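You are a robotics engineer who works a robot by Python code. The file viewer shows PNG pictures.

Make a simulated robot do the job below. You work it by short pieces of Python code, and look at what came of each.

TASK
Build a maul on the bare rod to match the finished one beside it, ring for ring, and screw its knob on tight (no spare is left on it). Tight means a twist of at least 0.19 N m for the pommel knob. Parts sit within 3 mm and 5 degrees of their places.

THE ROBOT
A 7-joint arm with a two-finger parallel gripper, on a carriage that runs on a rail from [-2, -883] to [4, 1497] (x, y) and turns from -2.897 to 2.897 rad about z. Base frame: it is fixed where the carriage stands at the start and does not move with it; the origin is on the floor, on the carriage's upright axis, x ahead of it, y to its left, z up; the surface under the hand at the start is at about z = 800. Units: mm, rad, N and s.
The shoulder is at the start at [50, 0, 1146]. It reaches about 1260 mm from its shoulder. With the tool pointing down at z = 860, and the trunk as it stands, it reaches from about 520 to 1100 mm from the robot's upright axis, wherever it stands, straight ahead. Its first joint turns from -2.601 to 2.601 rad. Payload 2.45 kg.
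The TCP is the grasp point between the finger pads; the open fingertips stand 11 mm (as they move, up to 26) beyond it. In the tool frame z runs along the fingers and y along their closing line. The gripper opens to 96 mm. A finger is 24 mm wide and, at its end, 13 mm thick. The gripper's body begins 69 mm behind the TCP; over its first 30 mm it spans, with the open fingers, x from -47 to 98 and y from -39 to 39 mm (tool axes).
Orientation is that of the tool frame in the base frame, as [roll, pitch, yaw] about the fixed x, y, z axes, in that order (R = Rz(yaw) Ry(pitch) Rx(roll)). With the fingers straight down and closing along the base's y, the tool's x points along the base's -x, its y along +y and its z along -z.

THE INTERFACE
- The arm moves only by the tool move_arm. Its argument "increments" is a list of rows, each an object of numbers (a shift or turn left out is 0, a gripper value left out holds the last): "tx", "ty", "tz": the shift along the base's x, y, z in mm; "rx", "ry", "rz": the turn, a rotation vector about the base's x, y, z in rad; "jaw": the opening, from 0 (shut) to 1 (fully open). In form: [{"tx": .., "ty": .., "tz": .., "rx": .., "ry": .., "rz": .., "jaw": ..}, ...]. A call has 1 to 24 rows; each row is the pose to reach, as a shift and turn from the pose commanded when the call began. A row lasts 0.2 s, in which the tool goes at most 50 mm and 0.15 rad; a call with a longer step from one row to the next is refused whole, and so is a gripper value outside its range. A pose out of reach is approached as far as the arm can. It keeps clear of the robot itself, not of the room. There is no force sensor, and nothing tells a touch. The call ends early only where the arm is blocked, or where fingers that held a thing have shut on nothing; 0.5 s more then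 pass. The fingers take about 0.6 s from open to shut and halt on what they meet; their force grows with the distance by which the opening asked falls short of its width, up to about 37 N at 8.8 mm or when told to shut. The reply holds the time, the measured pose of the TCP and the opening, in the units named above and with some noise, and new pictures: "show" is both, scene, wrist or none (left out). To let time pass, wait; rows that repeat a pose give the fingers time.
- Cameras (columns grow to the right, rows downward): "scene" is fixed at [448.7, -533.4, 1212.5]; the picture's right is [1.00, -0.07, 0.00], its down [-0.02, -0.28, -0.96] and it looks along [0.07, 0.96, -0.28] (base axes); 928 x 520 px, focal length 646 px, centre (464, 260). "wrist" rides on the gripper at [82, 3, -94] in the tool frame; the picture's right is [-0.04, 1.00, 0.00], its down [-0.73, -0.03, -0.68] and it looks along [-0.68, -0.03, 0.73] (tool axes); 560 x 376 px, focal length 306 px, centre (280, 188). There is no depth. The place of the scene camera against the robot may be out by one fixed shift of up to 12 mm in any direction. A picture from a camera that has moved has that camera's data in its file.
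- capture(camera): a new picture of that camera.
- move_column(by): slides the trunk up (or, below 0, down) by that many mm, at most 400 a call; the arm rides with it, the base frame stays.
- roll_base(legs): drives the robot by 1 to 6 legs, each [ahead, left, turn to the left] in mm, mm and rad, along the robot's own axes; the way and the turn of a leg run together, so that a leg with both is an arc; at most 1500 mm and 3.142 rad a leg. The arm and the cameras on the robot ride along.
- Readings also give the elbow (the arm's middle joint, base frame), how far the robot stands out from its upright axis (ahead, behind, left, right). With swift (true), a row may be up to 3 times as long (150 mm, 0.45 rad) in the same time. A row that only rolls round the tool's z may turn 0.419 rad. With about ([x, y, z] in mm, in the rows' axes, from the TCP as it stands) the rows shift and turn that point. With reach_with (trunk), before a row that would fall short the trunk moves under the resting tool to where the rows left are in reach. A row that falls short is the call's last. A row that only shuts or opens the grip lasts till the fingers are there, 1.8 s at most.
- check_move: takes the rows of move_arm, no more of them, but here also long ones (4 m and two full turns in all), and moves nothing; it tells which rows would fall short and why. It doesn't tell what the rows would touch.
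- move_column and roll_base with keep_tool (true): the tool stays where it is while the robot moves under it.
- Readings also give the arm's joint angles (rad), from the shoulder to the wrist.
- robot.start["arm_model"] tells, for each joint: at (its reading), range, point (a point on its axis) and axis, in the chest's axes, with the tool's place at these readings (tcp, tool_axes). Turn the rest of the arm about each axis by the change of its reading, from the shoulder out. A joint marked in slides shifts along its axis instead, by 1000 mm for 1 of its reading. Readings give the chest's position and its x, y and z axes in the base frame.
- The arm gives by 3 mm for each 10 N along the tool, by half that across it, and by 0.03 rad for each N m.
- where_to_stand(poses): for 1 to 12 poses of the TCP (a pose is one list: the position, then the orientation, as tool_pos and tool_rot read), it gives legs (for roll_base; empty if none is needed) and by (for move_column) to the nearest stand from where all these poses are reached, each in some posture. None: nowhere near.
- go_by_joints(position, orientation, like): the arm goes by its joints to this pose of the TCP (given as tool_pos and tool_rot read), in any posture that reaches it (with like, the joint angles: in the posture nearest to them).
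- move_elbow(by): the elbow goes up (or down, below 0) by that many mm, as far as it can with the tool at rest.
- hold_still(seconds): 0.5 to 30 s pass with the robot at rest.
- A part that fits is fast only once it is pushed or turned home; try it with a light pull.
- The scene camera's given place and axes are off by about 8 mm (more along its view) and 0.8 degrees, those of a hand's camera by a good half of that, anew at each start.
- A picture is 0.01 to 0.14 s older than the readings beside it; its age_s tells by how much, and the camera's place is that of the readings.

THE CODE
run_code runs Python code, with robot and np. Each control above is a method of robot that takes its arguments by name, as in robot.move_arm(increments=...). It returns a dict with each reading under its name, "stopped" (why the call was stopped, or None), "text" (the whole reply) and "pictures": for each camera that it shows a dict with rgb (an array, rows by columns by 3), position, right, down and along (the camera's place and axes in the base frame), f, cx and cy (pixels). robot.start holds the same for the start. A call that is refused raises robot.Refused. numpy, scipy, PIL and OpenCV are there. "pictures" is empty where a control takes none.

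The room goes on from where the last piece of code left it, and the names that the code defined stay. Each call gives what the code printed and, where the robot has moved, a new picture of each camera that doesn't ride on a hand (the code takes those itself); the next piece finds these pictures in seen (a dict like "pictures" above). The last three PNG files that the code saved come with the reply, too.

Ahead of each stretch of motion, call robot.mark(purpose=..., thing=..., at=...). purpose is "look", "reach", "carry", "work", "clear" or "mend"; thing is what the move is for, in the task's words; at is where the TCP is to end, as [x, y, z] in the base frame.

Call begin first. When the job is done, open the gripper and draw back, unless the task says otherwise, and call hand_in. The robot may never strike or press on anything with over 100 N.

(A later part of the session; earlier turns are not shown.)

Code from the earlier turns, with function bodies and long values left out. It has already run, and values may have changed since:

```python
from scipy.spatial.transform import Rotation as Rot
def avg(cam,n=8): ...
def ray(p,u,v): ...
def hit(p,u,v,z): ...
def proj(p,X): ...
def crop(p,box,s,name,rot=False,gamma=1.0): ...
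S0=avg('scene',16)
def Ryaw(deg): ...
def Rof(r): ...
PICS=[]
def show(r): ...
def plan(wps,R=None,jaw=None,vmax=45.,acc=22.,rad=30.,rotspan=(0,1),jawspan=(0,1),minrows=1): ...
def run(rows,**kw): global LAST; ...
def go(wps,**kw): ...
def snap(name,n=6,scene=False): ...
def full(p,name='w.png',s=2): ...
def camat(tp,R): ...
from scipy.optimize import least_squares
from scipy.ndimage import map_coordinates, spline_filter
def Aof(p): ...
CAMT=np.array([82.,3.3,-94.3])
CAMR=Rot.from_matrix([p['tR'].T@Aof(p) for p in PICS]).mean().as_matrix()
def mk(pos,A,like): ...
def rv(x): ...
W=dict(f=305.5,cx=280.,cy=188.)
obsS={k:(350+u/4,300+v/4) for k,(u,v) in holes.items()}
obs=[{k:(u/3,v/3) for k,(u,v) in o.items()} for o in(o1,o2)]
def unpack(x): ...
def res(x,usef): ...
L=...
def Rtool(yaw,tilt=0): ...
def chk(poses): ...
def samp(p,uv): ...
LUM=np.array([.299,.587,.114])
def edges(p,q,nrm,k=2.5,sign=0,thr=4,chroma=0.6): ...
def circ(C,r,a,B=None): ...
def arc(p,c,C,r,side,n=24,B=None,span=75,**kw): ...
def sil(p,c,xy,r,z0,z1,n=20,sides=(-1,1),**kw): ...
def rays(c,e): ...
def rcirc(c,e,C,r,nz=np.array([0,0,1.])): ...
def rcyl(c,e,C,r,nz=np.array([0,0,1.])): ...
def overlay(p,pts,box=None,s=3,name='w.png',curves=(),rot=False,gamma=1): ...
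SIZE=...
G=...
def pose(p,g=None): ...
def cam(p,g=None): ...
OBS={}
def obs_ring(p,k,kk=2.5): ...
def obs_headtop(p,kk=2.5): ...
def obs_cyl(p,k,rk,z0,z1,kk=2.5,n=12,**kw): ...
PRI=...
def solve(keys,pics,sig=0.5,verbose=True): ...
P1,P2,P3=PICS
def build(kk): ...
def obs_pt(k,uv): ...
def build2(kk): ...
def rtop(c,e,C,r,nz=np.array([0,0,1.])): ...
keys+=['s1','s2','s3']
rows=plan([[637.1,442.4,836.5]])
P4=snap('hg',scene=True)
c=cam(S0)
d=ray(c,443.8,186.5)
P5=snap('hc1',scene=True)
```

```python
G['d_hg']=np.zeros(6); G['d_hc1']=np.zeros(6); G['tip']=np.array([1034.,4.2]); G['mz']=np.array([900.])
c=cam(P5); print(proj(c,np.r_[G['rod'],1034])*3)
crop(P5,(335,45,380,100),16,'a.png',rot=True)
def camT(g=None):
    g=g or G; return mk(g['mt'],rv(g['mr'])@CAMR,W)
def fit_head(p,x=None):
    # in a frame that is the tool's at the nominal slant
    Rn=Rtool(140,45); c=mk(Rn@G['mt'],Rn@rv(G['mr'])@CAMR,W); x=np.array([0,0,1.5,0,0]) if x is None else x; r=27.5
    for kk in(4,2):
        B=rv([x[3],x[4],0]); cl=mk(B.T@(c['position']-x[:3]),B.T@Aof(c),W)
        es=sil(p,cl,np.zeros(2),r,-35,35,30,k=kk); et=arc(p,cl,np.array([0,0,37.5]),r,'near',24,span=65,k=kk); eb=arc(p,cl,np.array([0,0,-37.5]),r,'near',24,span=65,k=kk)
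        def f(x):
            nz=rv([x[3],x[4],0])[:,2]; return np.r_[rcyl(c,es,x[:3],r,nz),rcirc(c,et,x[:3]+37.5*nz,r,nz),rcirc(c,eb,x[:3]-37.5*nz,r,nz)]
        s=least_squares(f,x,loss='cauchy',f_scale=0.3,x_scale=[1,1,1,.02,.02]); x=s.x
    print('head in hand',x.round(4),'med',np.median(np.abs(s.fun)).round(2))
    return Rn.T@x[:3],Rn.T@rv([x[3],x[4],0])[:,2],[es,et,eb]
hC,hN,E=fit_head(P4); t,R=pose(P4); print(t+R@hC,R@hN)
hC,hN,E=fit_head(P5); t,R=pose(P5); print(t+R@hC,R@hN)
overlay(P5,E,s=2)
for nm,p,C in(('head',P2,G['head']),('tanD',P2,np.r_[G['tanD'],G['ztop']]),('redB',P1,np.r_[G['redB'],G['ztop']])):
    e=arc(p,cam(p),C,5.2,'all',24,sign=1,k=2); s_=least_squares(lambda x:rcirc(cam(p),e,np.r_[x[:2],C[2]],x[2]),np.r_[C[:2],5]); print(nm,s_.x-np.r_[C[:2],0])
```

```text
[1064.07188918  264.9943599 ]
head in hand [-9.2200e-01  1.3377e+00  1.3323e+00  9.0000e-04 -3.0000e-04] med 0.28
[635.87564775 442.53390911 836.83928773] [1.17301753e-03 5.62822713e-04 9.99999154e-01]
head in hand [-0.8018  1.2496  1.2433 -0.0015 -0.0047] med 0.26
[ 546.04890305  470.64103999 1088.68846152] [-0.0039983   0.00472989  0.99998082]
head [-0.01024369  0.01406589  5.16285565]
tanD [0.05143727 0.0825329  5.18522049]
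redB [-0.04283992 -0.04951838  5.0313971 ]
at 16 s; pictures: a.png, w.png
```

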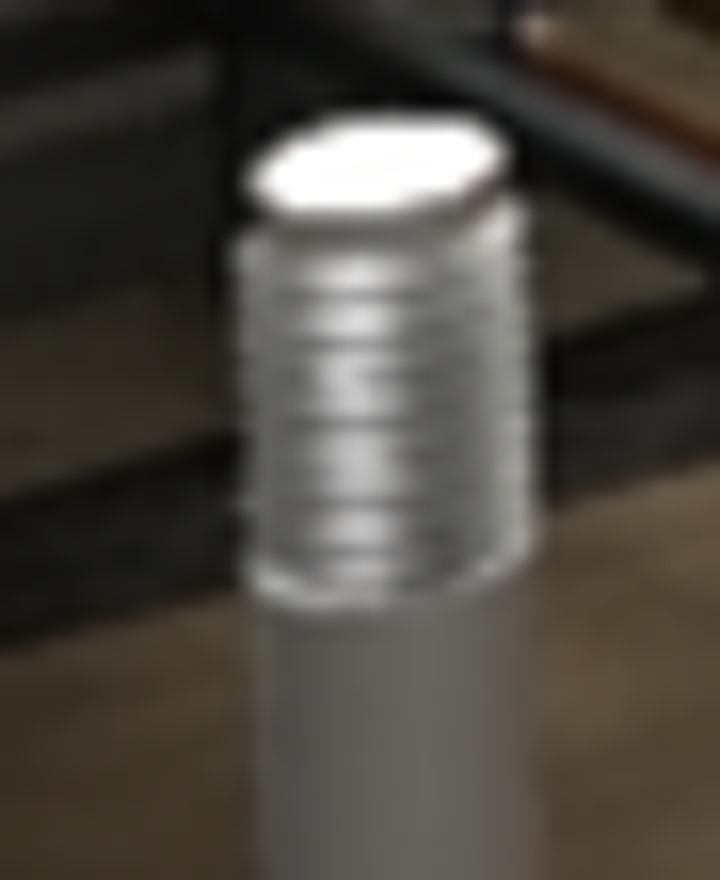

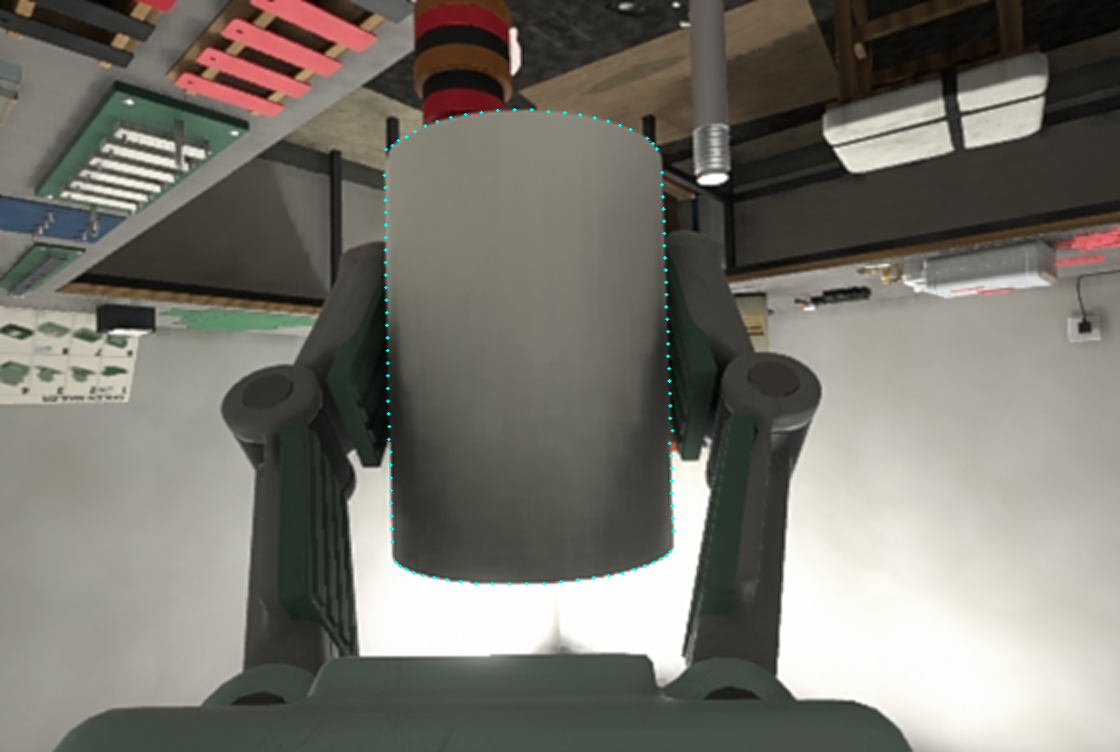

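```python
G['mo']=np.array([0.27,110.]); PRI['mo']=(G['mo'].copy(),np.array([.1,.05]))
PRI['headR']=(np.array([27.5,5.15]),0.1); PRI['th']=(np.array([8.]),0.1)
def obs_model(p,r,z0,z1,kk=2.5,n=10,**kw):
    return [(sil(p,cam(p),G['rod']+G['mo'],r,z0,z1,n,k=kk,**kw),lambda c,e,g:rcyl(c,e,g['rod']+g['mo'],r))]
def obs_tip(p,kk=2.5,side='all'):
    return [(arc(p,cam(p),np.r_[G['rod'],G['tip'][0]],G['tip'][1],side,20,k=kk,sign=-1),lambda c,e,g:rcirc(c,e,np.r_[g['rod'],g['tip'][0]],g['tip'][1]))]
G['hC']=hC.copy(); G['hT']=np.zeros(2); G['hH']=np.array([75.]); PRI['hH']=(np.array([75.]),0.1); RN=Rtool(140,45)
def headW(p,g=None):
    g=g or G; t,R=pose(p,g); return t+R@g['hC'],R@RN.T@rv(np.r_[g['hT'],0])[:,2]
def obs_held_head(p):
    es,et,eb=fit_head(p)[2]
    def f1(c,e,g): C,n=headW(p,g); return rcyl(c,e,C,g['headR'][0],n)
    def f2(c,e,g): C,n=headW(p,g); return rcirc(c,e,C+n*g['hH']/2,g['headR'][0],n)
    def f3(c,e,g): C,n=headW(p,g); return rcirc(c,e,C-n*g['hH']/2,g['headR'][0],n)
    return [(es[::2],f1),(et[::2],f2),(eb[::2],f3)]
# heights on the finished maul
c=cam(P3); M=np.r_[G['rod']+G['mo'],0]
def zat(c,u,v,xy,r):
    d=ray(c,u,v); o=c['position'][:2]-xy; a=d[:2]@d[:2]; b=d[:2]@o; t=(-b-np.sqrt(max(b*b-a*(o@o-r*r),0)))/a; return c['position'][2]+t*d[2]
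print([round(zat(c,853/3,v/3,M[:2],r),1) for v,r in((651,27.5),(679,18),(700,14),(722,17),(746,17),(770,20),(795,20),(819,20),(842,20),(866,20),(887,17),(911,17),(932,14),(956,17))], zat(c,1134/3,391/3,G['rod'],4.75))
def build3(kk):
    build2(kk)
    for n in OBS: OBS[n]=(OBS[n][0],[(e,(lambda c,e,g,fn=fn:fn(c,e,dict(g,model=g['rod']+g['mo'])))) for e,fn in OBS[n][1]])
    OBS['hg']=(P4,obs_ring(P4,'redC',kk+1)+obs_pt('s1',(1198/3,426/3))+obs_pt('s2',(1272/3,452/3))+[(arc(P4,cam(P4),np.r_[G['tanD'],G['ztop']],5.15,'all',16,sign=1,k=kk+2),lambda c,e,g:rcirc(c,e,np.r_[g['tanD'],g['ztop']],5.15))]
        +[(np.zeros((1,2)),lambda c,e,g:np.r_[(headW(P4,g)[0]-g['head'])[:2]@[-.766,.643]*2,(headW(P4,g)[0][2]+37.5-g['head'][2])*2])])
    OBS['hc1']=(P5,obs_tip(P5,kk)+obs_cyl(P5,'rod','rodR',985,1015,kk,sign=-1)+obs_model(P5,20,945,966,kk+.5)+obs_held_head(P5))
keys=[k for k in keys if k!='model']+['mo','tip','hC','hT','hH','d_hg','d_hc1']
build3(2.5); solve(keys,list(OBS),verbose=False); G['model']=G['rod']+G['mo']; build3(1.5); solve(keys,list(OBS))
overlay(P5,[e for e,_ in OBS['hc1'][1]],box=(180,0,400,120),s=6); print(headW(P5),headW(P4))
```

```text
[np.float64(895.4), np.float64(905.6), np.float64(913.3), np.float64(920.5), np.float64(928.7), np.float64(936.4), np.float64(944.9), np.float64(953.0), np.float64(960.8), np.float64(968.9), np.float64(976.9), np.float64(985.0), np.float64(993.2), np.float64(1000.2)] 820.6037535401316
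head in hand [-0.8018  1.2496  1.2433 -0.0015 -0.0047] med 0.26
head in hand [-0.7841  1.3267  1.0987 -0.0016 -0.0055] med 0.26
rms 0.164 1408
  mt [79.07, 8.87, -93.28] +- [0.641, 0.378, 0.742]
  mr [0.0013, -0.0018, -0.003] +- [0.001, 0.001, 0.001]
  st [-10.09, -15.57, -3.03] +- [1.304, 1.324, 1.269]
  sr [0.0034, -0.0016, 0.01] +- [0.001, 0.001, 0.001]
  ztop [807.69] +- [0.78]
  th [7.91] +- [0.071]
  dil [-0.4, -0.32] +- [0.036, 0.037]
  head [636.82, 442.65, 874.41] +- [0.561, 0.49, 0.75]
  headR [27.57, 5.15] +- [0.042, 0.1]
  rod [472.55, 466.4] +- [0.603, 0.476]
  rodR [4.91] +- [0.052]
  d_in1 [0.0303, -0.1645, -0.1398, -0.0, -0.0002, 0.0002] +- [0.443, 0.447, 0.419, 0.001, 0.001, 0.001]
  d_in2 [-0.2897, -0.1041, 0.2529, 0.0002, 0.0005, -0.0001] +- [0.396, 0.362, 0.381, 0.001, 0.001, 0.001]
  d_in3 [-0.0849, -0.4633, -0.5262, -0.0001, -0.0, 0.0007] +- [0.328, 0.289, 0.329, 0.001, 0.001, 0.001]
  tanA [376.44, 326.86] +- [0.683, 0.706]
  blkA [379.36, 246.04] +- [0.609, 0.574]
  redA [385.07, 151.07] +- [0.61, 0.591]
  blkB [402.7, 74.67] +- [0.665, 0.676]
  blkC [447.8, 255.27] +- [0.623, 0.633]
  tanC [442.06, 196.94] +- [0.567, 0.562]
  redB [473.28, 113.29] +- [0.561, 0.596]
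  redC [517.57, 373.28] +- [0.591, 0.508]
  blkD [509.16, 293.06] +- [0.549, 0.527]
  redD [533.68, 185.43] +- [0.543, 0.561]
  blkE [536.19, 98.63] +- [0.552, 0.609]
  tanD [597.82, 359.09] +- [0.546, 0.511]
  redE [601.42, 203.22] +- [0.554, 0.57]
  redF [691.96, 208.38] +- [0.601, 0.617]
  redG [675.78, 140.12] +- [0.588, 0.632]
  s1 [502.35, 436.48, 806.4] +- [0.72, 0.54, 0.804]
  s2 [441.98, 437.07, 806.47] +- [0.733, 0.544, 0.81]
  s3 [500.81, 608.33, 804.97] +- [1.231, 1.349, 1.45]
  mo [0.28, 110.01] +- [0.092, 0.049]
  tip [1034.52, 4.46] +- [0.876, 0.114]
  hC [-1.79, -0.5, 0.4] +- [0.628, 0.37, 0.723]
  hT [-0.0, -0.01] +- [0.004, 0.004]
  hH [74.92] +- [0.092]
  d_hg [0.0788, 0.3827, 0.4203, -0.0003, -0.0002, -0.0005] +- [0.412, 0.296, 0.334, 0.001, 0.001, 0.001]
  d_hc1 [0.2823, 0.3774, 0.0002, 0.0001, -0.0001, -0.0001] +- [0.391, 0.337, 0.499, 0.001, 0.001, 0.001]
(array([ 546.26719171,  471.14579132, 1088.42761574]), array([-0.00570336,  0.00626201,  0.99996413])) (array([636.01100836, 442.95736194, 836.9090811 ]), array([-0.00504754,  0.00484083,  0.99997554]))
at 16 s; pictures: w.png
```

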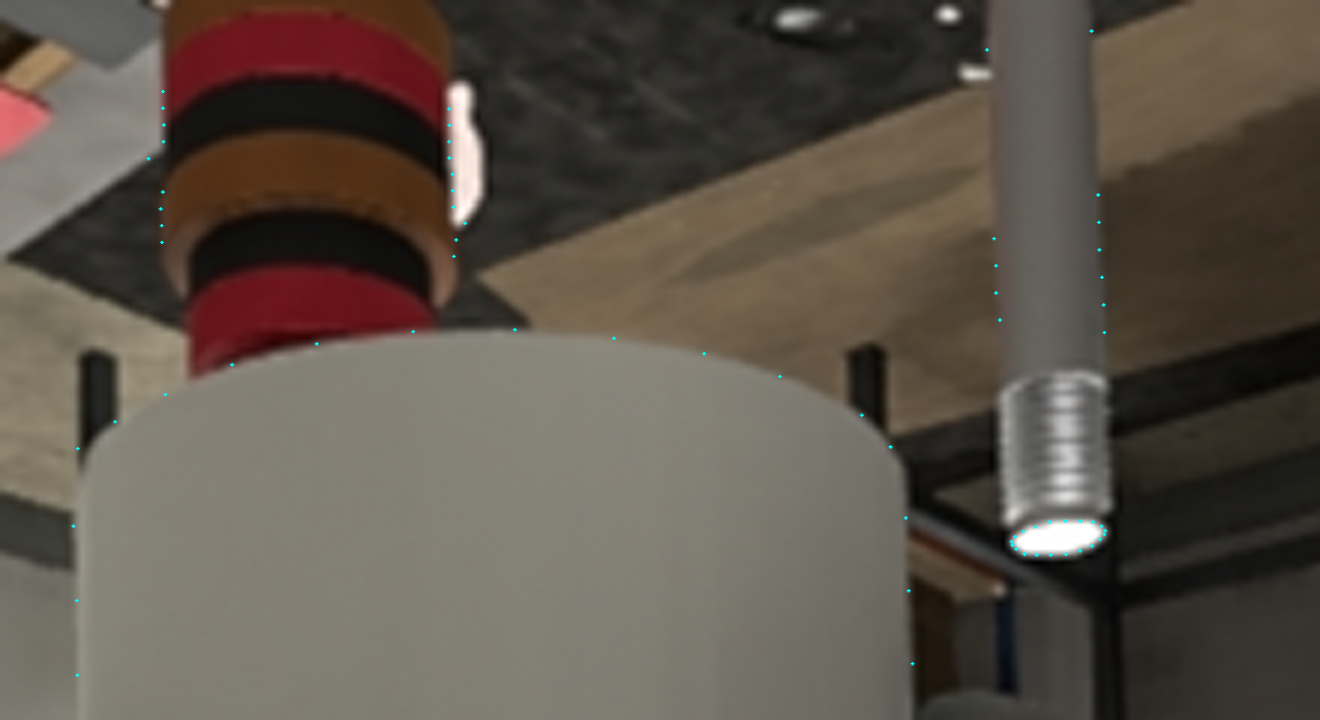

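```python
GAM=2.2
def samp(p,uv):
    if p.get('gam')!=GAM: p['spl']=[spline_filter(255*(p['rgbf'][...,c]/255)**GAM,3) for c in range(3)]; p['gam']=GAM
    uv=np.asarray(uv); co=[uv[...,1]-0.5,uv[...,0]-0.5]
    return np.stack([map_coordinates(s,co,order=3,prefilter=False,mode='mirror') for s in p['spl']],-1)
def edges(p,q,nrm,k=2.5,sign=0,thr=4,chroma=0.6):
    t=np.arange(-k-.5,k+.501,0.1); c=samp(p,q[:,None]+t[None,:,None]*nrm[:,None])
    g=c[:,10:]-c[:,:-10]; t=t[5:-5]; gl=g@LUM; gc=np.linalg.norm(g-gl[...,None],axis=-1)*chroma
    m=np.hypot(gl,gc) if sign==0 else sign*gl
    lev=np.clip((c@LUM).mean(1)/255,1e-3,1); slope=GAM*lev**(1-1/GAM)
    i=m.argmax(1); ok=(i>0)&(i<len(t)-1)&(m.max(1)>thr*slope); i=np.clip(i,1,len(t)-2); a=np.arange(len(q))
    den=m[a,i-1]-2*m[a,i]+m[a,i+1]; off=t[i]+0.1*np.clip(0.5*(m[a,i-1]-m[a,i+1])/np.where(den==0,1,den),-1,1)
    e=q+off[:,None]*nrm; H,Wd=p['rgb'].shape[:2]
    ok&=(e[:,0]>2)&(e[:,0]<Wd-2)&(e[:,1]>2)&(e[:,1]<H-2)
    return e,ok
for GAM in(1.6,2.2,2.8,2.2):
    build3(1.5); solve(keys,list(OBS),verbose=False)
    allr=np.concatenate([fn(cam(p),e,G) for p,ob in OBS.values() for e,fn in ob if len(e)])
    print(GAM,np.median(np.abs(allr)).round(3),{k:G[k].round(3).tolist() for k in('dil','th','headR','rodR','tip','rod','mt','hC','hT','hH','ztop')})
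print(headW(P5),headW(P4),G['head'])
for nm,p,C in(('head',P2,G['head']),('tanD',P2,np.r_[G['tanD'],G['ztop']]),('redB',P1,np.r_[G['redB'],G['ztop']])):
    e=arc(p,cam(p),C,5.2,'all',24,sign=1,k=2); s_=least_squares(lambda x:rcirc(cam(p),e,np.r_[x[:2],C[2]],x[2]),np.r_[C[:2],5]); print(nm,s_.x-np.r_[C[:2],0])
for p in PICS: t,R=pose(p); print(p['name'],(t-p['cp']).round(2),Rot.from_matrix(R@p['cR'].T).as_rotvec().round(4))
```

```text
head in hand [-8.4450e-01  1.3672e+00  1.0654e+00  6.0000e-04 -3.0000e-03] med 0.25
1.6 0.09 {'dil': [-0.246, -0.223], 'th': [7.914], 'headR': [27.557, 5.15], 'rodR': [4.919], 'tip': [1034.346, 4.273], 'rod': [472.538, 466.375], 'mt': [79.224, 8.853, -93.361], 'hC': [-1.693, -0.503, 0.251], 'hT': [-0.0, -0.003], 'hH': [74.912], 'ztop': [807.613]}
head in hand [-7.3330e-01  1.2695e+00  1.0755e+00  2.5000e-03 -3.0000e-04] med 0.22
2.2 0.097 {'dil': [-0.098, -0.134], 'th': [7.897], 'headR': [27.541, 5.15], 'rodR': [4.925], 'tip': [1034.016, 4.171], 'rod': [472.527, 466.375], 'mt': [79.475, 8.815, -93.152], 'hC': [-1.516, -0.519, 0.383], 'hT': [0.003, 0.0], 'hH': [74.914], 'ztop': [807.333]}
head in hand [-7.0720e-01  1.2704e+00  8.1190e-01  3.7000e-03  7.0000e-04] med 0.21
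2.8 0.107 {'dil': [0.01, -0.032], 'th': [7.895], 'headR': [27.528, 5.15], 'rodR': [4.937], 'tip': [1033.778, 4.1], 'rod': [472.556, 466.364], 'mt': [79.666, 8.809, -93.056], 'hC': [-1.318, -0.546, 0.44], 'hT': [0.004, 0.001], 'hH': [74.912], 'ztop': [807.098]}
head in hand [-6.2590e-01  1.2304e+00  5.9060e-01  3.1000e-03  4.0000e-04] med 0.22
2.2 0.095 {'dil': [-0.096, -0.132], 'th': [7.891], 'headR': [27.543, 5.15], 'rodR': [4.922], 'tip': [1033.937, 4.178], 'rod': [472.529, 466.365], 'mt': [79.5, 8.814, -93.051], 'hC': [-1.468, -0.522, 0.474], 'hT': [0.003, 0.0], 'hH': [74.913], 'ztop': [807.219]}
(array([ 546.57448932,  470.9362187 , 1088.14735563]), array([7.64266630e-04, 3.63800050e-04, 9.99999642e-01])) (array([636.11880558, 442.95212993, 836.57062136]), array([ 1.76068311e-03, -9.24386751e-04,  9.99998023e-01])) [636.94772358 442.5690324  874.03127116]
head [ 0.02621047 -0.02771561  5.38178174]
tanD [ 0.00974094 -0.00658496  5.44426506]
redB [ 0.06897969 -0.08990293  5.29411188]
in1 [-1.44  1.47 -1.05] [-0.0019 -0.0033  0.0027]
in2 [0.95 0.13 0.22] [-0.0016  0.0037  0.0005]
in3 [-1.07  0.31 -1.16] [ 0.004  -0.0001  0.0034]
hg [-0.26 -0.73 -0.63] [-0.0018  0.0014  0.0034]
hc1 [-0.71  1.65 -0.55] [-0.0031  0.0004  0.0035]
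at 16 s; pictures: none, as the robot has not moved
```

```python
go([[473.6,464.4,1088.5]])
P6=snap('hc2',n=10,scene=True); G['d_hc2']=np.zeros(6); full(P6,s=3); crop(P6['scene'],(405,105,485,215),9,'a.png')
print(pose(P6)[0]-P6['cp'],headW(P6),proj(cam(P6),np.r_[G['rod'],G['tip'][0]])*3)
```

```text
n 4 cmd [ 473.6  464.4 1088.5] err [-0.7 -0.5  0.8] roterr [-0.0035 -0.0002  0.0037] w 54.4 t 17.2 J [-0.838, 1.689, 0.178, 0.178, 0.789, -1.681, -1.511] chest [-0.8, -235.0, 1145.7]
[-0.94042821  0.24965434  1.01788997] (array([ 471.93953019,  465.93237658, 1090.21698453]), array([-4.83552367e-04, -4.28775864e-04,  9.99999791e-01])) [779.05769954 125.93988869]
at 17 s; pictures: scene, w.png, a.png
```

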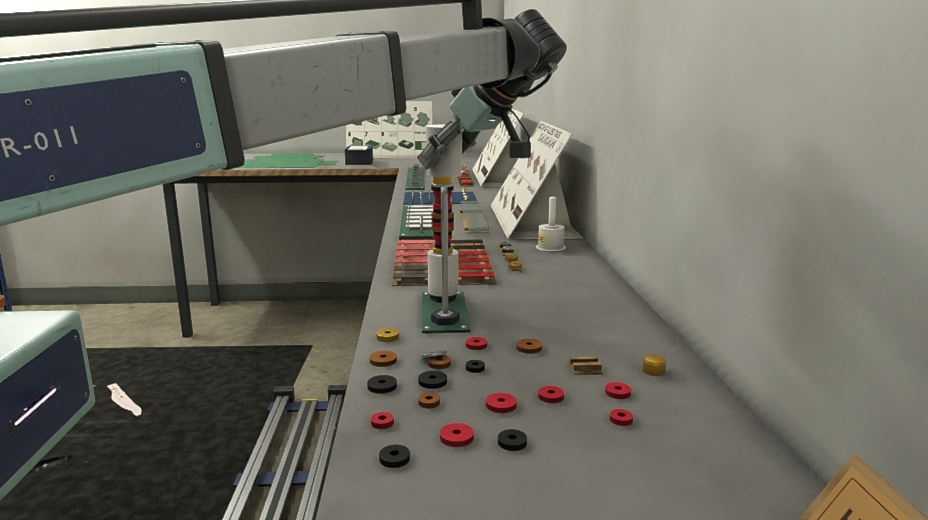

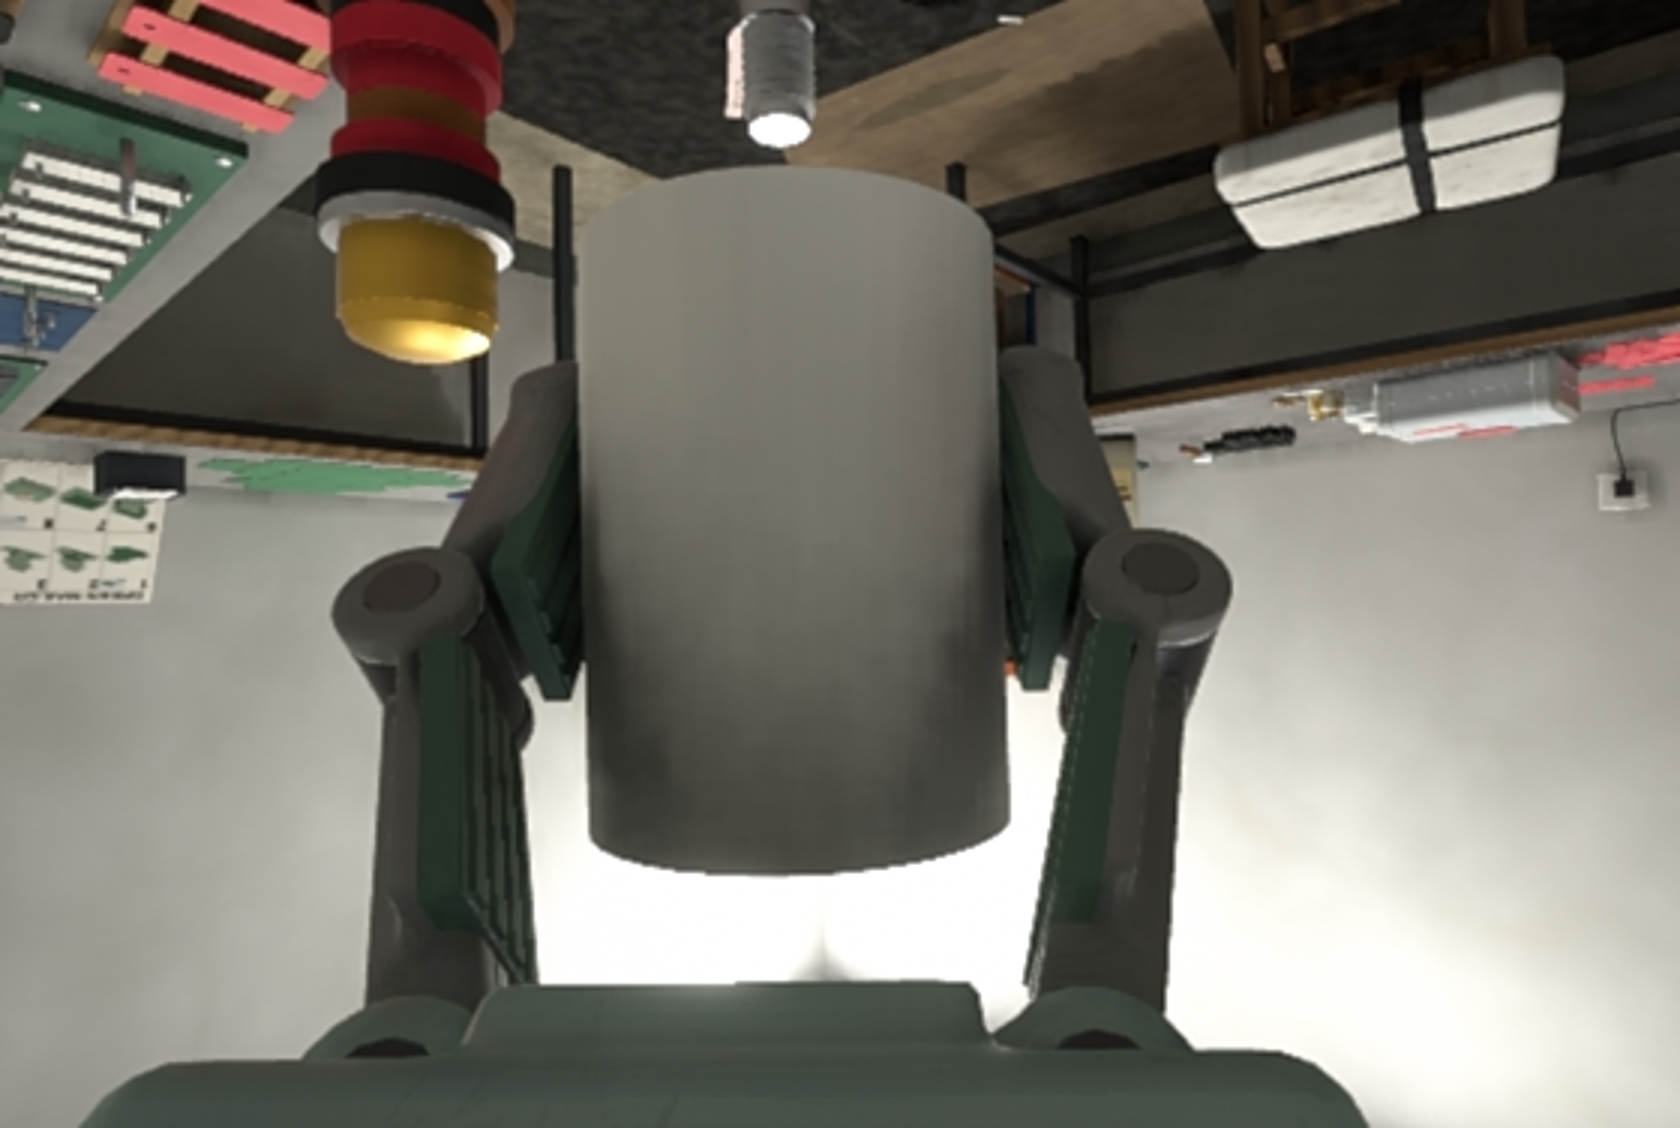

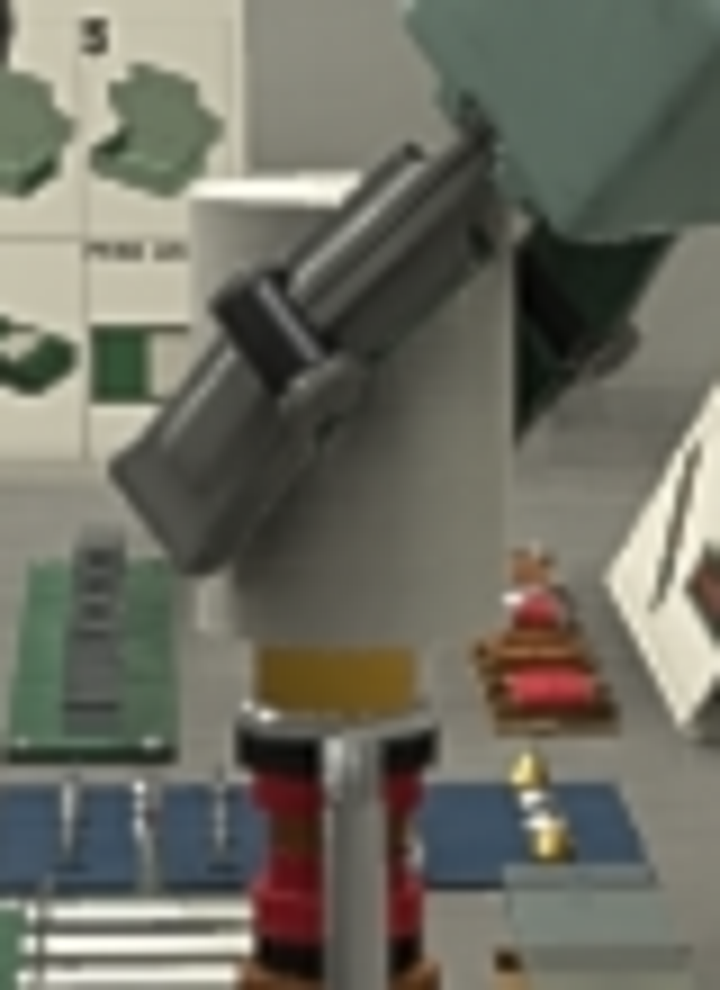

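```python
G['knobR']=np.array([16.])
def obs_mcirc(p,r,dz,side,kk=2,n=12,**kw):
    # a rim on the finished maul, dz above the table
    f=lambda g:np.r_[g['rod']+g['mo'],g['mz'][0]+dz]
    return [(arc(p,cam(p),f(G),r,side,n,k=kk,**kw),lambda c,e,g:rcirc(c,e,f(g),r))]
def obs_mknob(p,kk=2): return [(sil(p,cam(p),G['rod']+G['mo'],G['knobR'][0],1026,1038,8,k=kk),lambda c,e,g:rcyl(c,e,g['rod']+g['mo'],g['knobR'][0]))]
G['mz']=np.array([904.5])
def obs_scene_head(p):
    sp=p['scene']; C,n=headW(p); e=np.r_[sil(sp,cam(sp),C[:2],27.5,C[2]+2,C[2]+25,8,sides=(1,),k=2),sil(sp,cam(sp),C[:2],27.5,C[2]+18,C[2]+34,8,sides=(-1,),k=2)]
    def f1(c,e,g): C,n=headW(p,g); return rcyl(c,e,C,g['headR'][0],n)
    return [(e,f1)]
def build4(kk):
    build3(1.5)
    OBS['S'][1].extend(obs_cyl(S0,'rod','rodR',945,1015,1.5,n=20,sign=-1)+obs_mknob(S0,1.5))
    OBS['in3'][1].extend(obs_mcirc(P3,20,48,'near',span=50)+obs_mcirc(P3,20,56,'near',span=50)+obs_model(P3,20,940,966,1.5))
    OBS['hc1'][1].extend(obs_mcirc(P5,20,48,'near',span=50)+obs_mcirc(P5,20,56,'near',span=50))
    OBS['hc2']=(P6,obs_tip(P6,kk)+obs_mknob(P6,kk)+obs_mcirc(P6,20,112,'near',kk,span=60,sign=-1)+obs_mcirc(P6,20,104,'near',kk,span=45)+obs_mcirc(P6,17,72,'near',kk,span=60)+obs_model(P6,20,1010,1018,kk,n=6)+obs_held_head(P6))
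    OBS['hc2S']=(P6['scene'],obs_scene_head(P6))
keys+=['d_hc2','knobR','mz']
build4(2.5); solve(keys,list(OBS),verbose=False); G['model']=G['rod']+G['mo']; build4(1.5); solve(keys,list(OBS),verbose=False)
print({k:G[k].round(3).tolist() for k in keys if k not in SIZE})
for n in('hc2','hc2S'): print(n,[(len(e),np.median(fn(cam(OBS[n][0]),e,G)).round(2),np.std(fn(cam(OBS[n][0]),e,G)).round(2)) for e,fn in OBS[n][1]])
e,fn=OBS['hc2S'][1][0]; print(np.c_[e,fn(cam(S0),e,G)].round(2))
C,n=headW(P6); print('bottom',C-37.5*n,'off',(C-37.5*n)[:2]-G['rod'],n, pose(P6)[0]-P6['cp'])
overlay(P6,[e for e,_ in OBS['hc2'][1]],box=(90,0,350,130),s=6)
```

```text
head in hand [-7.3500e-01  1.2993e+00  6.9400e-01  2.7000e-03  2.0000e-04] med 0.23
head in hand [-7.3840e-01  1.2977e+00  6.8960e-01  2.4000e-03  1.0000e-04] med 0.21
head in hand [-6.709e-01  1.231e+00  7.913e-01  3.000e-03 -1.000e-04] med 0.22
head in hand [-6.6170e-01  1.2268e+00  7.7570e-01  2.4000e-03 -1.0000e-03] med 0.23
{'mt': [79.505, 8.777, -93.201], 'mr': [0.001, -0.002, -0.004], 'st': [-11.291, -16.263, -3.19], 'sr': [0.003, -0.003, 0.009], 'ztop': [807.208], 'th': [7.893], 'dil': [-0.089, -0.131], 'head': [636.861, 442.664, 874.091], 'headR': [27.558, 5.15], 'rod': [472.446, 466.354], 'rodR': [4.981], 'd_in1': [0.074, -0.302, -0.226, -0.0, -0.0, -0.0], 'd_in2': [-0.363, -0.022, 0.367, 0.0, 0.0, -0.0], 'd_in3': [-0.266, -0.267, -0.586, -0.0, -0.0, 0.001], 's1': [502.242, 436.508, 805.995], 's2': [441.831, 437.029, 806.066], 's3': [500.592, 608.489, 804.726], 'mo': [0.31, 110.014], 'tip': [1034.335, 4.188], 'hC': [-1.463, -0.507, 0.289], 'hT': [0.003, -0.0], 'hH': [74.85], 'd_hg': [0.037, 0.576, 0.308, -0.0, -0.0, -0.0], 'd_hc1': [0.317, 0.289, 0.301, 0.001, -0.0, -0.0], 'd_hc2': [0.222, -0.246, -0.158, -0.0, 0.0, 0.0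], 'knobR': [15.919], 'mz': [904.523]}
hc2 [(20, np.float64(0.0), np.float64(0.16)), (14, np.float64(0.03), np.float64(0.36)), (11, np.float64(-0.85), np.float64(0.34)), (12, np.float64(0.07), np.float64(0.11)), (8, np.float64(0.16), np.float64(0.13)), (8, np.float64(-0.35), np.float64(0.27)), (30, np.float64(0.13), np.float64(0.31)), (12, np.float64(-0.08), np.float64(0.17)), (12, np.float64(-0.12), np.float64(0.51))]
hc2S [(16, np.float64(0.27), np.float64(0.52))]
[[ 4.6204e+02  1.4925e+02  2.8000e-01]
 [ 4.6204e+02  1.4713e+02  2.7000e-01]
 [ 4.6204e+02  1.4500e+02  2.8000e-01]
 [ 4.6205e+02  1.4287e+02  2.8000e-01]
 [ 4.6204e+02  1.4073e+02  2.7000e-01]
 [ 4.6205e+02  1.3859e+02  2.8000e-01]
 [ 4.6205e+02  1.3644e+02  2.8000e-01]
 [ 4.6206e+02  1.3429e+02  2.8000e-01]
 [ 4.2801e+02  1.3887e+02 -1.7700e+00]
 [ 4.2619e+02  1.3740e+02  3.0000e-02]
 [ 4.2629e+02  1.3590e+02 -8.0000e-02]
 [ 4.2621e+02  1.3441e+02 -3.0000e-02]
 [ 4.2574e+02  1.3291e+02  4.2000e-01]
 [ 4.2681e+02  1.3140e+02 -6.7000e-01]
 [ 4.2611e+02  1.2990e+02  1.0000e-02]
 [ 4.2610e+02  1.2840e+02 -1.0000e-02]]
bottom [ 472.28853119  465.61372559 1052.68630443] off [-0.15709359 -0.74069452] [-9.16834775e-04 -6.65048866e-04  9.99999359e-01] [-0.71874819  0.00394663  0.85975655]
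at 17 s; pictures: w.png
```

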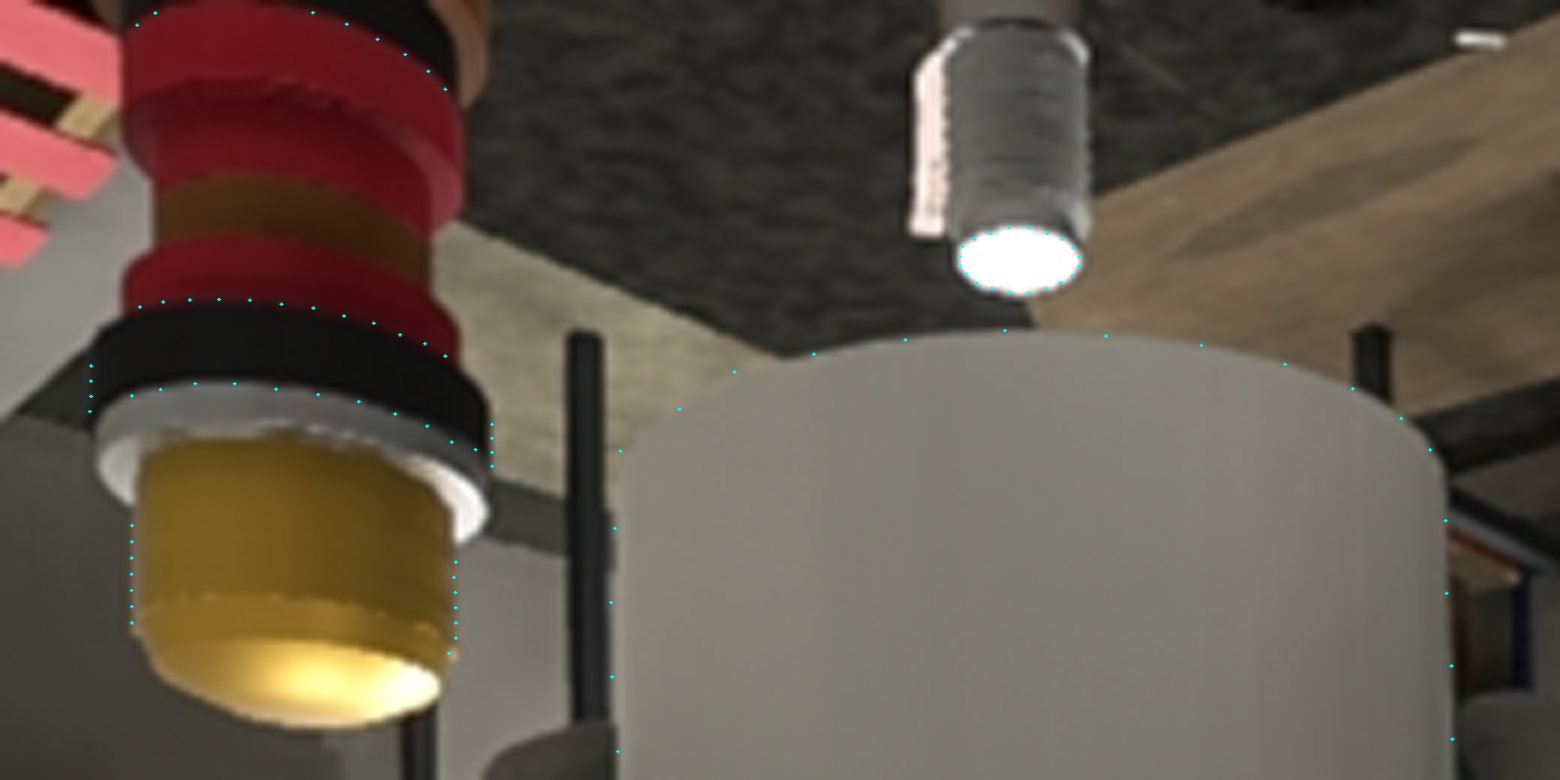

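```python
run([dict(tx=.1,ty=.75,tz=z) for z in(-8,-15,-19,-22,-25.5)])
P7=snap('hc3',scene=True); G['d_hc3']=np.zeros(6); print(pose(P7)[0]-P7['cp'],headW(P7)); fit_head(P7); full(P7)
```

```text
n 5 cmd [ 473.7  465.2 1063. ] err [-1.5  0.2 -0.7] roterr [-0.0017  0.0009  0.004 ] w 54.4 t 18.6 J [-0.84, 1.656, 0.176, 0.176, 0.787, -1.658, -1.534] chest [-0.8, -235.0, 1145.7]
[-1.55679578  0.93003096 -0.5778937 ] (array([ 471.51584136,  467.26429449, 1063.24925752]), array([ 2.02650058e-04, -6.02610488e-04,  9.99999798e-01]))
head in hand [-6.6390e-01  1.2161e+00  8.1940e-01  3.4000e-03 -1.0000e-04] med 0.22
at 19 s; pictures: scene, w.png
```

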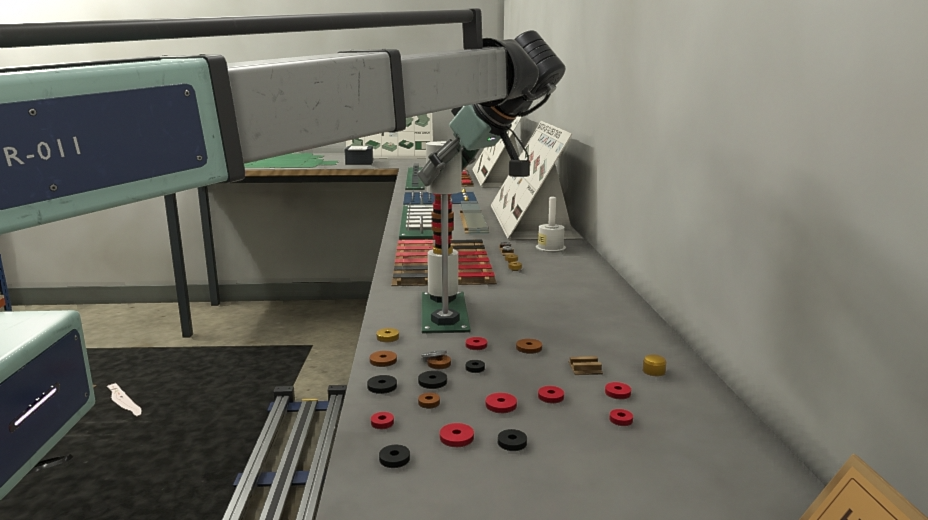

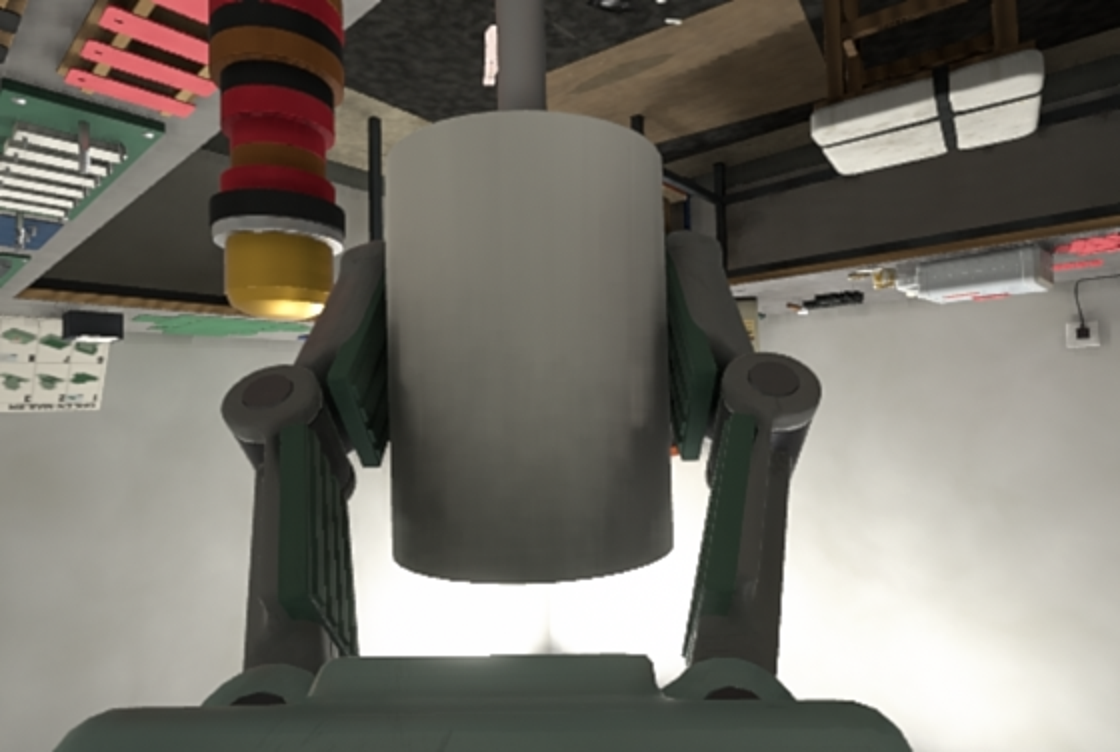

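```python
go([[473.9,465.0,857.0]],vmax=24,acc=9)
P8=snap('hc4',scene=True); G['d_hc4']=np.zeros(6); print(pose(P8)[0]-P8['cp'],headW(P8)); fit_head(P8); full(P8,s=3)
```

```text
n 11 cmd [473.9 465.  857. ] err [-0.8 -0.2  0. ] roterr [-0.0017  0.0009  0.004 ] w 54.4 t 21.3 J [-0.84, 1.405, 0.182, 0.182, 0.789, -1.48, -1.712] chest [-0.8, -235.0, 1145.7]
[-0.59516181  0.89543669  0.24218255] (array([472.67801414, 467.07968945, 858.06975758]), array([ 4.16032668e-04, -8.47460445e-04,  9.99999554e-01]))
head in hand [-6.7870e-01  1.2081e+00  8.3360e-01  8.0000e-04 -3.0000e-04] med 0.2
at 21 s; pictures: scene, w.png
```

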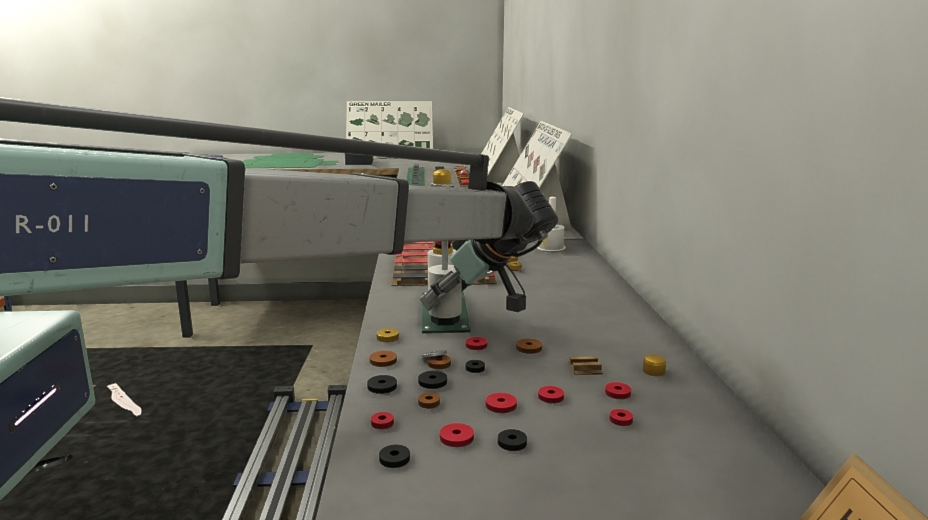

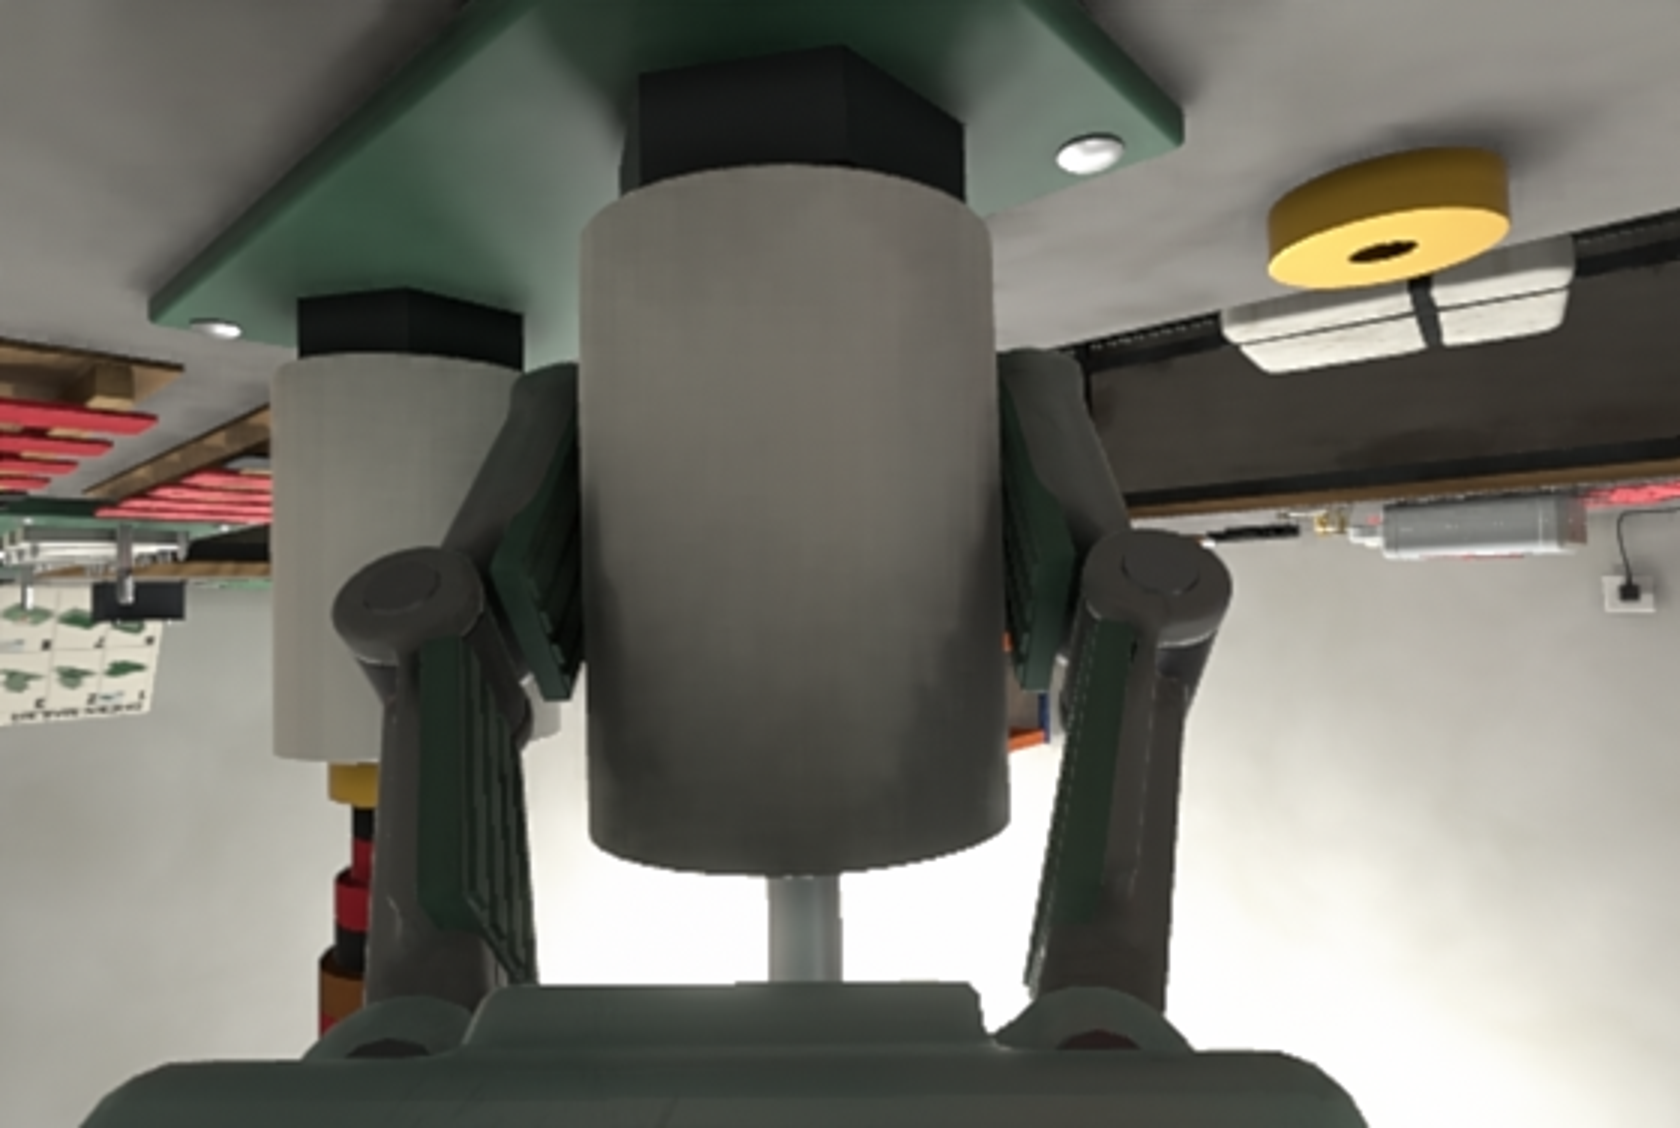

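```python
G['brass']=hit(cam(P8),1383/3,251/3,809.3)[:2]; print(G['brass'])
THK={k:8. for k in SIZE}; THK['brass']=10.
G['bR']=np.array([18.,10.])
def obs_brass(p,kk):
    c=cam(p); f=lambda g,h:np.r_[g['brass'],g['ztop']-8+h*g['bR'][1]]
    return [(arc(p,c,f(G,1),G['bR'][0],'all',24,k=kk,sign=-1),lambda c,e,g:rcirc(c,e,f(g,1),g['bR'][0])),(arc(p,c,f(G,0),G['bR'][0],'near',12,k=kk),lambda c,e,g:rcirc(c,e,f(g,0),g['bR'][0]))]
keys+=['brass','bR','d_hc3','d_hc4']
for kk in(3,1.5):
    OBS['hc3']=(P7,obs_mknob(P7,kk)+obs_mcirc(P7,20,104,'near',kk,span=45)+obs_mcirc(P7,17,72,'near',kk,span=60)+obs_mcirc(P7,20,56,'near',kk,span=50)+obs_cyl(P7,'rod','rodR',995,1010,kk,sign=-1))
    OBS['hc4']=(P8,obs_brass(P8,kk)+obs_pt('s2',(1090/3,153/3))+obs_cyl(P8,'rod','rodR',908,916,kk,sign=1)+obs_mcirc(P8,27.5,-85,'near',kk,span=50,sign=-1)+obs_model(P8,27.5,825,890,kk,sides=(1,)))
    OBS['S2']=(S0,obs_brass(S0,1.5)[:1])
    solve(keys,list(OBS),verbose=False)
print({k:G[k].round(3).tolist() for k in keys if k not in SIZE or k=='brass'})
for p in PICS: t,R=pose(p); print(p['name'],(t-p['cp']).round(2),(p['tp']-t).round(1),(p['position']-p['R0']@CAMT-t).round(1),Rot.from_matrix(R@p['cR'].T).as_rotvec().round(4))
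for p in(P6,P7,P8): print(headW(p)[0]-np.r_[G['rod'],37.5])
crop(P2,(95,125,175,200),12,'a.png',gamma=.7); crop(P1['scene'],(545,115,715,220),8,'b.png')
t,R=pose(P1); c=cam(S0); overlay(P1['scene'],[proj(c,t+np.array([[x,y,z] for x in(-12,12) for y in(-48,48) for z in(0,11)])@R.T)],box=(545,115,715,220),s=8,name='b.png')
```

```text
[380.96892896 412.54297093]
{'mt': [79.462, 8.8, -93.265], 'mr': [0.001, -0.002, -0.003], 'st': [-11.365, -16.369, -3.11], 'sr': [0.003, -0.002, 0.009], 'ztop': [807.165], 'th': [7.89], 'dil': [-0.088, -0.127], 'head': [636.935, 442.71, 874.059], 'headR': [27.559, 5.15], 'rod': [472.514, 466.48], 'rodR': [4.939], 'd_in1': [0.047, -0.273, -0.207, -0.0, -0.0, -0.0], 'd_in2': [-0.303, 0.01, 0.315, 0.0, 0.0, -0.0], 'd_in3': [-0.201, -0.225, -0.666, -0.0, -0.0, 0.001], 's1': [502.291, 436.543, 805.931], 's2': [441.83, 436.894, 805.556], 's3': [500.723, 608.598, 804.618], 'mo': [0.3, 110.016], 'tip': [1034.293, 4.19], 'hC': [-1.479, -0.516, 0.248], 'hT': [0.003, -0.0], 'hH': [74.851], 'd_hg': [0.044, 0.558, 0.216, -0.0, -0.0, -0.0], 'd_hc1': [0.326, 0.428, 0.219, 0.001, -0.0, -0.0], 'd_hc2': [0.282, -0.14, -0.218, -0.0, 0.0, 0.001], 'knobR': [15.964], 'mz': [904.436], 'brass': [378.449, 412.928], 'bR': [17.943, 9.825], 'd_hc3': [0.337, -0.248, 0.168, -0.0, -0.0, -0.0], 'd_hc4': [-0.51, -0.082, 0.179, 0.0, -0.0, 0.0]}
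in1 [-1.47  1.44 -1.03] [ 0.2 -0.5  0.5] [-0.3  1.1 -0.1] [-0.0021 -0.0033  0.0025]
in2 [1.   0.23 0.14] [ 0.2  0.1 -0.1] [ 0.4 -0.1 -0.5] [-0.0016  0.0036  0.0003]
in3 [-1.09  0.46 -1.3 ] [0.9 0.2 0.2] [-0.5  0.2  1.1] [ 0.0038 -0.0002  0.0034]
hg [-0.25 -0.64 -0.78] [ 0.3 -1.  -0.5] [-0.3 -0.2  0.1] [-0.0017  0.0014  0.0035]
hc1 [-0.82  1.82 -0.33] [ 0.6 -0.8 -0.4] [-1.3 -0.  -0.1] [-0.0028  0.0005  0.0035]
hc2 [-0.66  0.11  0.8 ] [-0.  -0.6 -0. ] [-0.5  0.9  0.4] [-0.0024 -0.0006  0.0032]
hc3 [-1.22  0.68 -0.41] [-0.3 -0.5 -0.3] [-0.4  1.  -0. ] [-0.0025  0.0004  0.0036]
hc4 [-1.11  0.81  0.42] [ 0.3 -1.  -0.4] [0.7 1.2 0.1] [-0.0019  0.0005  0.0038]
[-1.79929462e-01 -7.90151629e-01  1.05266728e+03]
[-6.41414709e-01  5.31389431e-01  1.02595797e+03]
[-3.27303890e-01  5.12796939e-01  8.20789184e+02]
at 21 s; pictures: a.png, b.png
```

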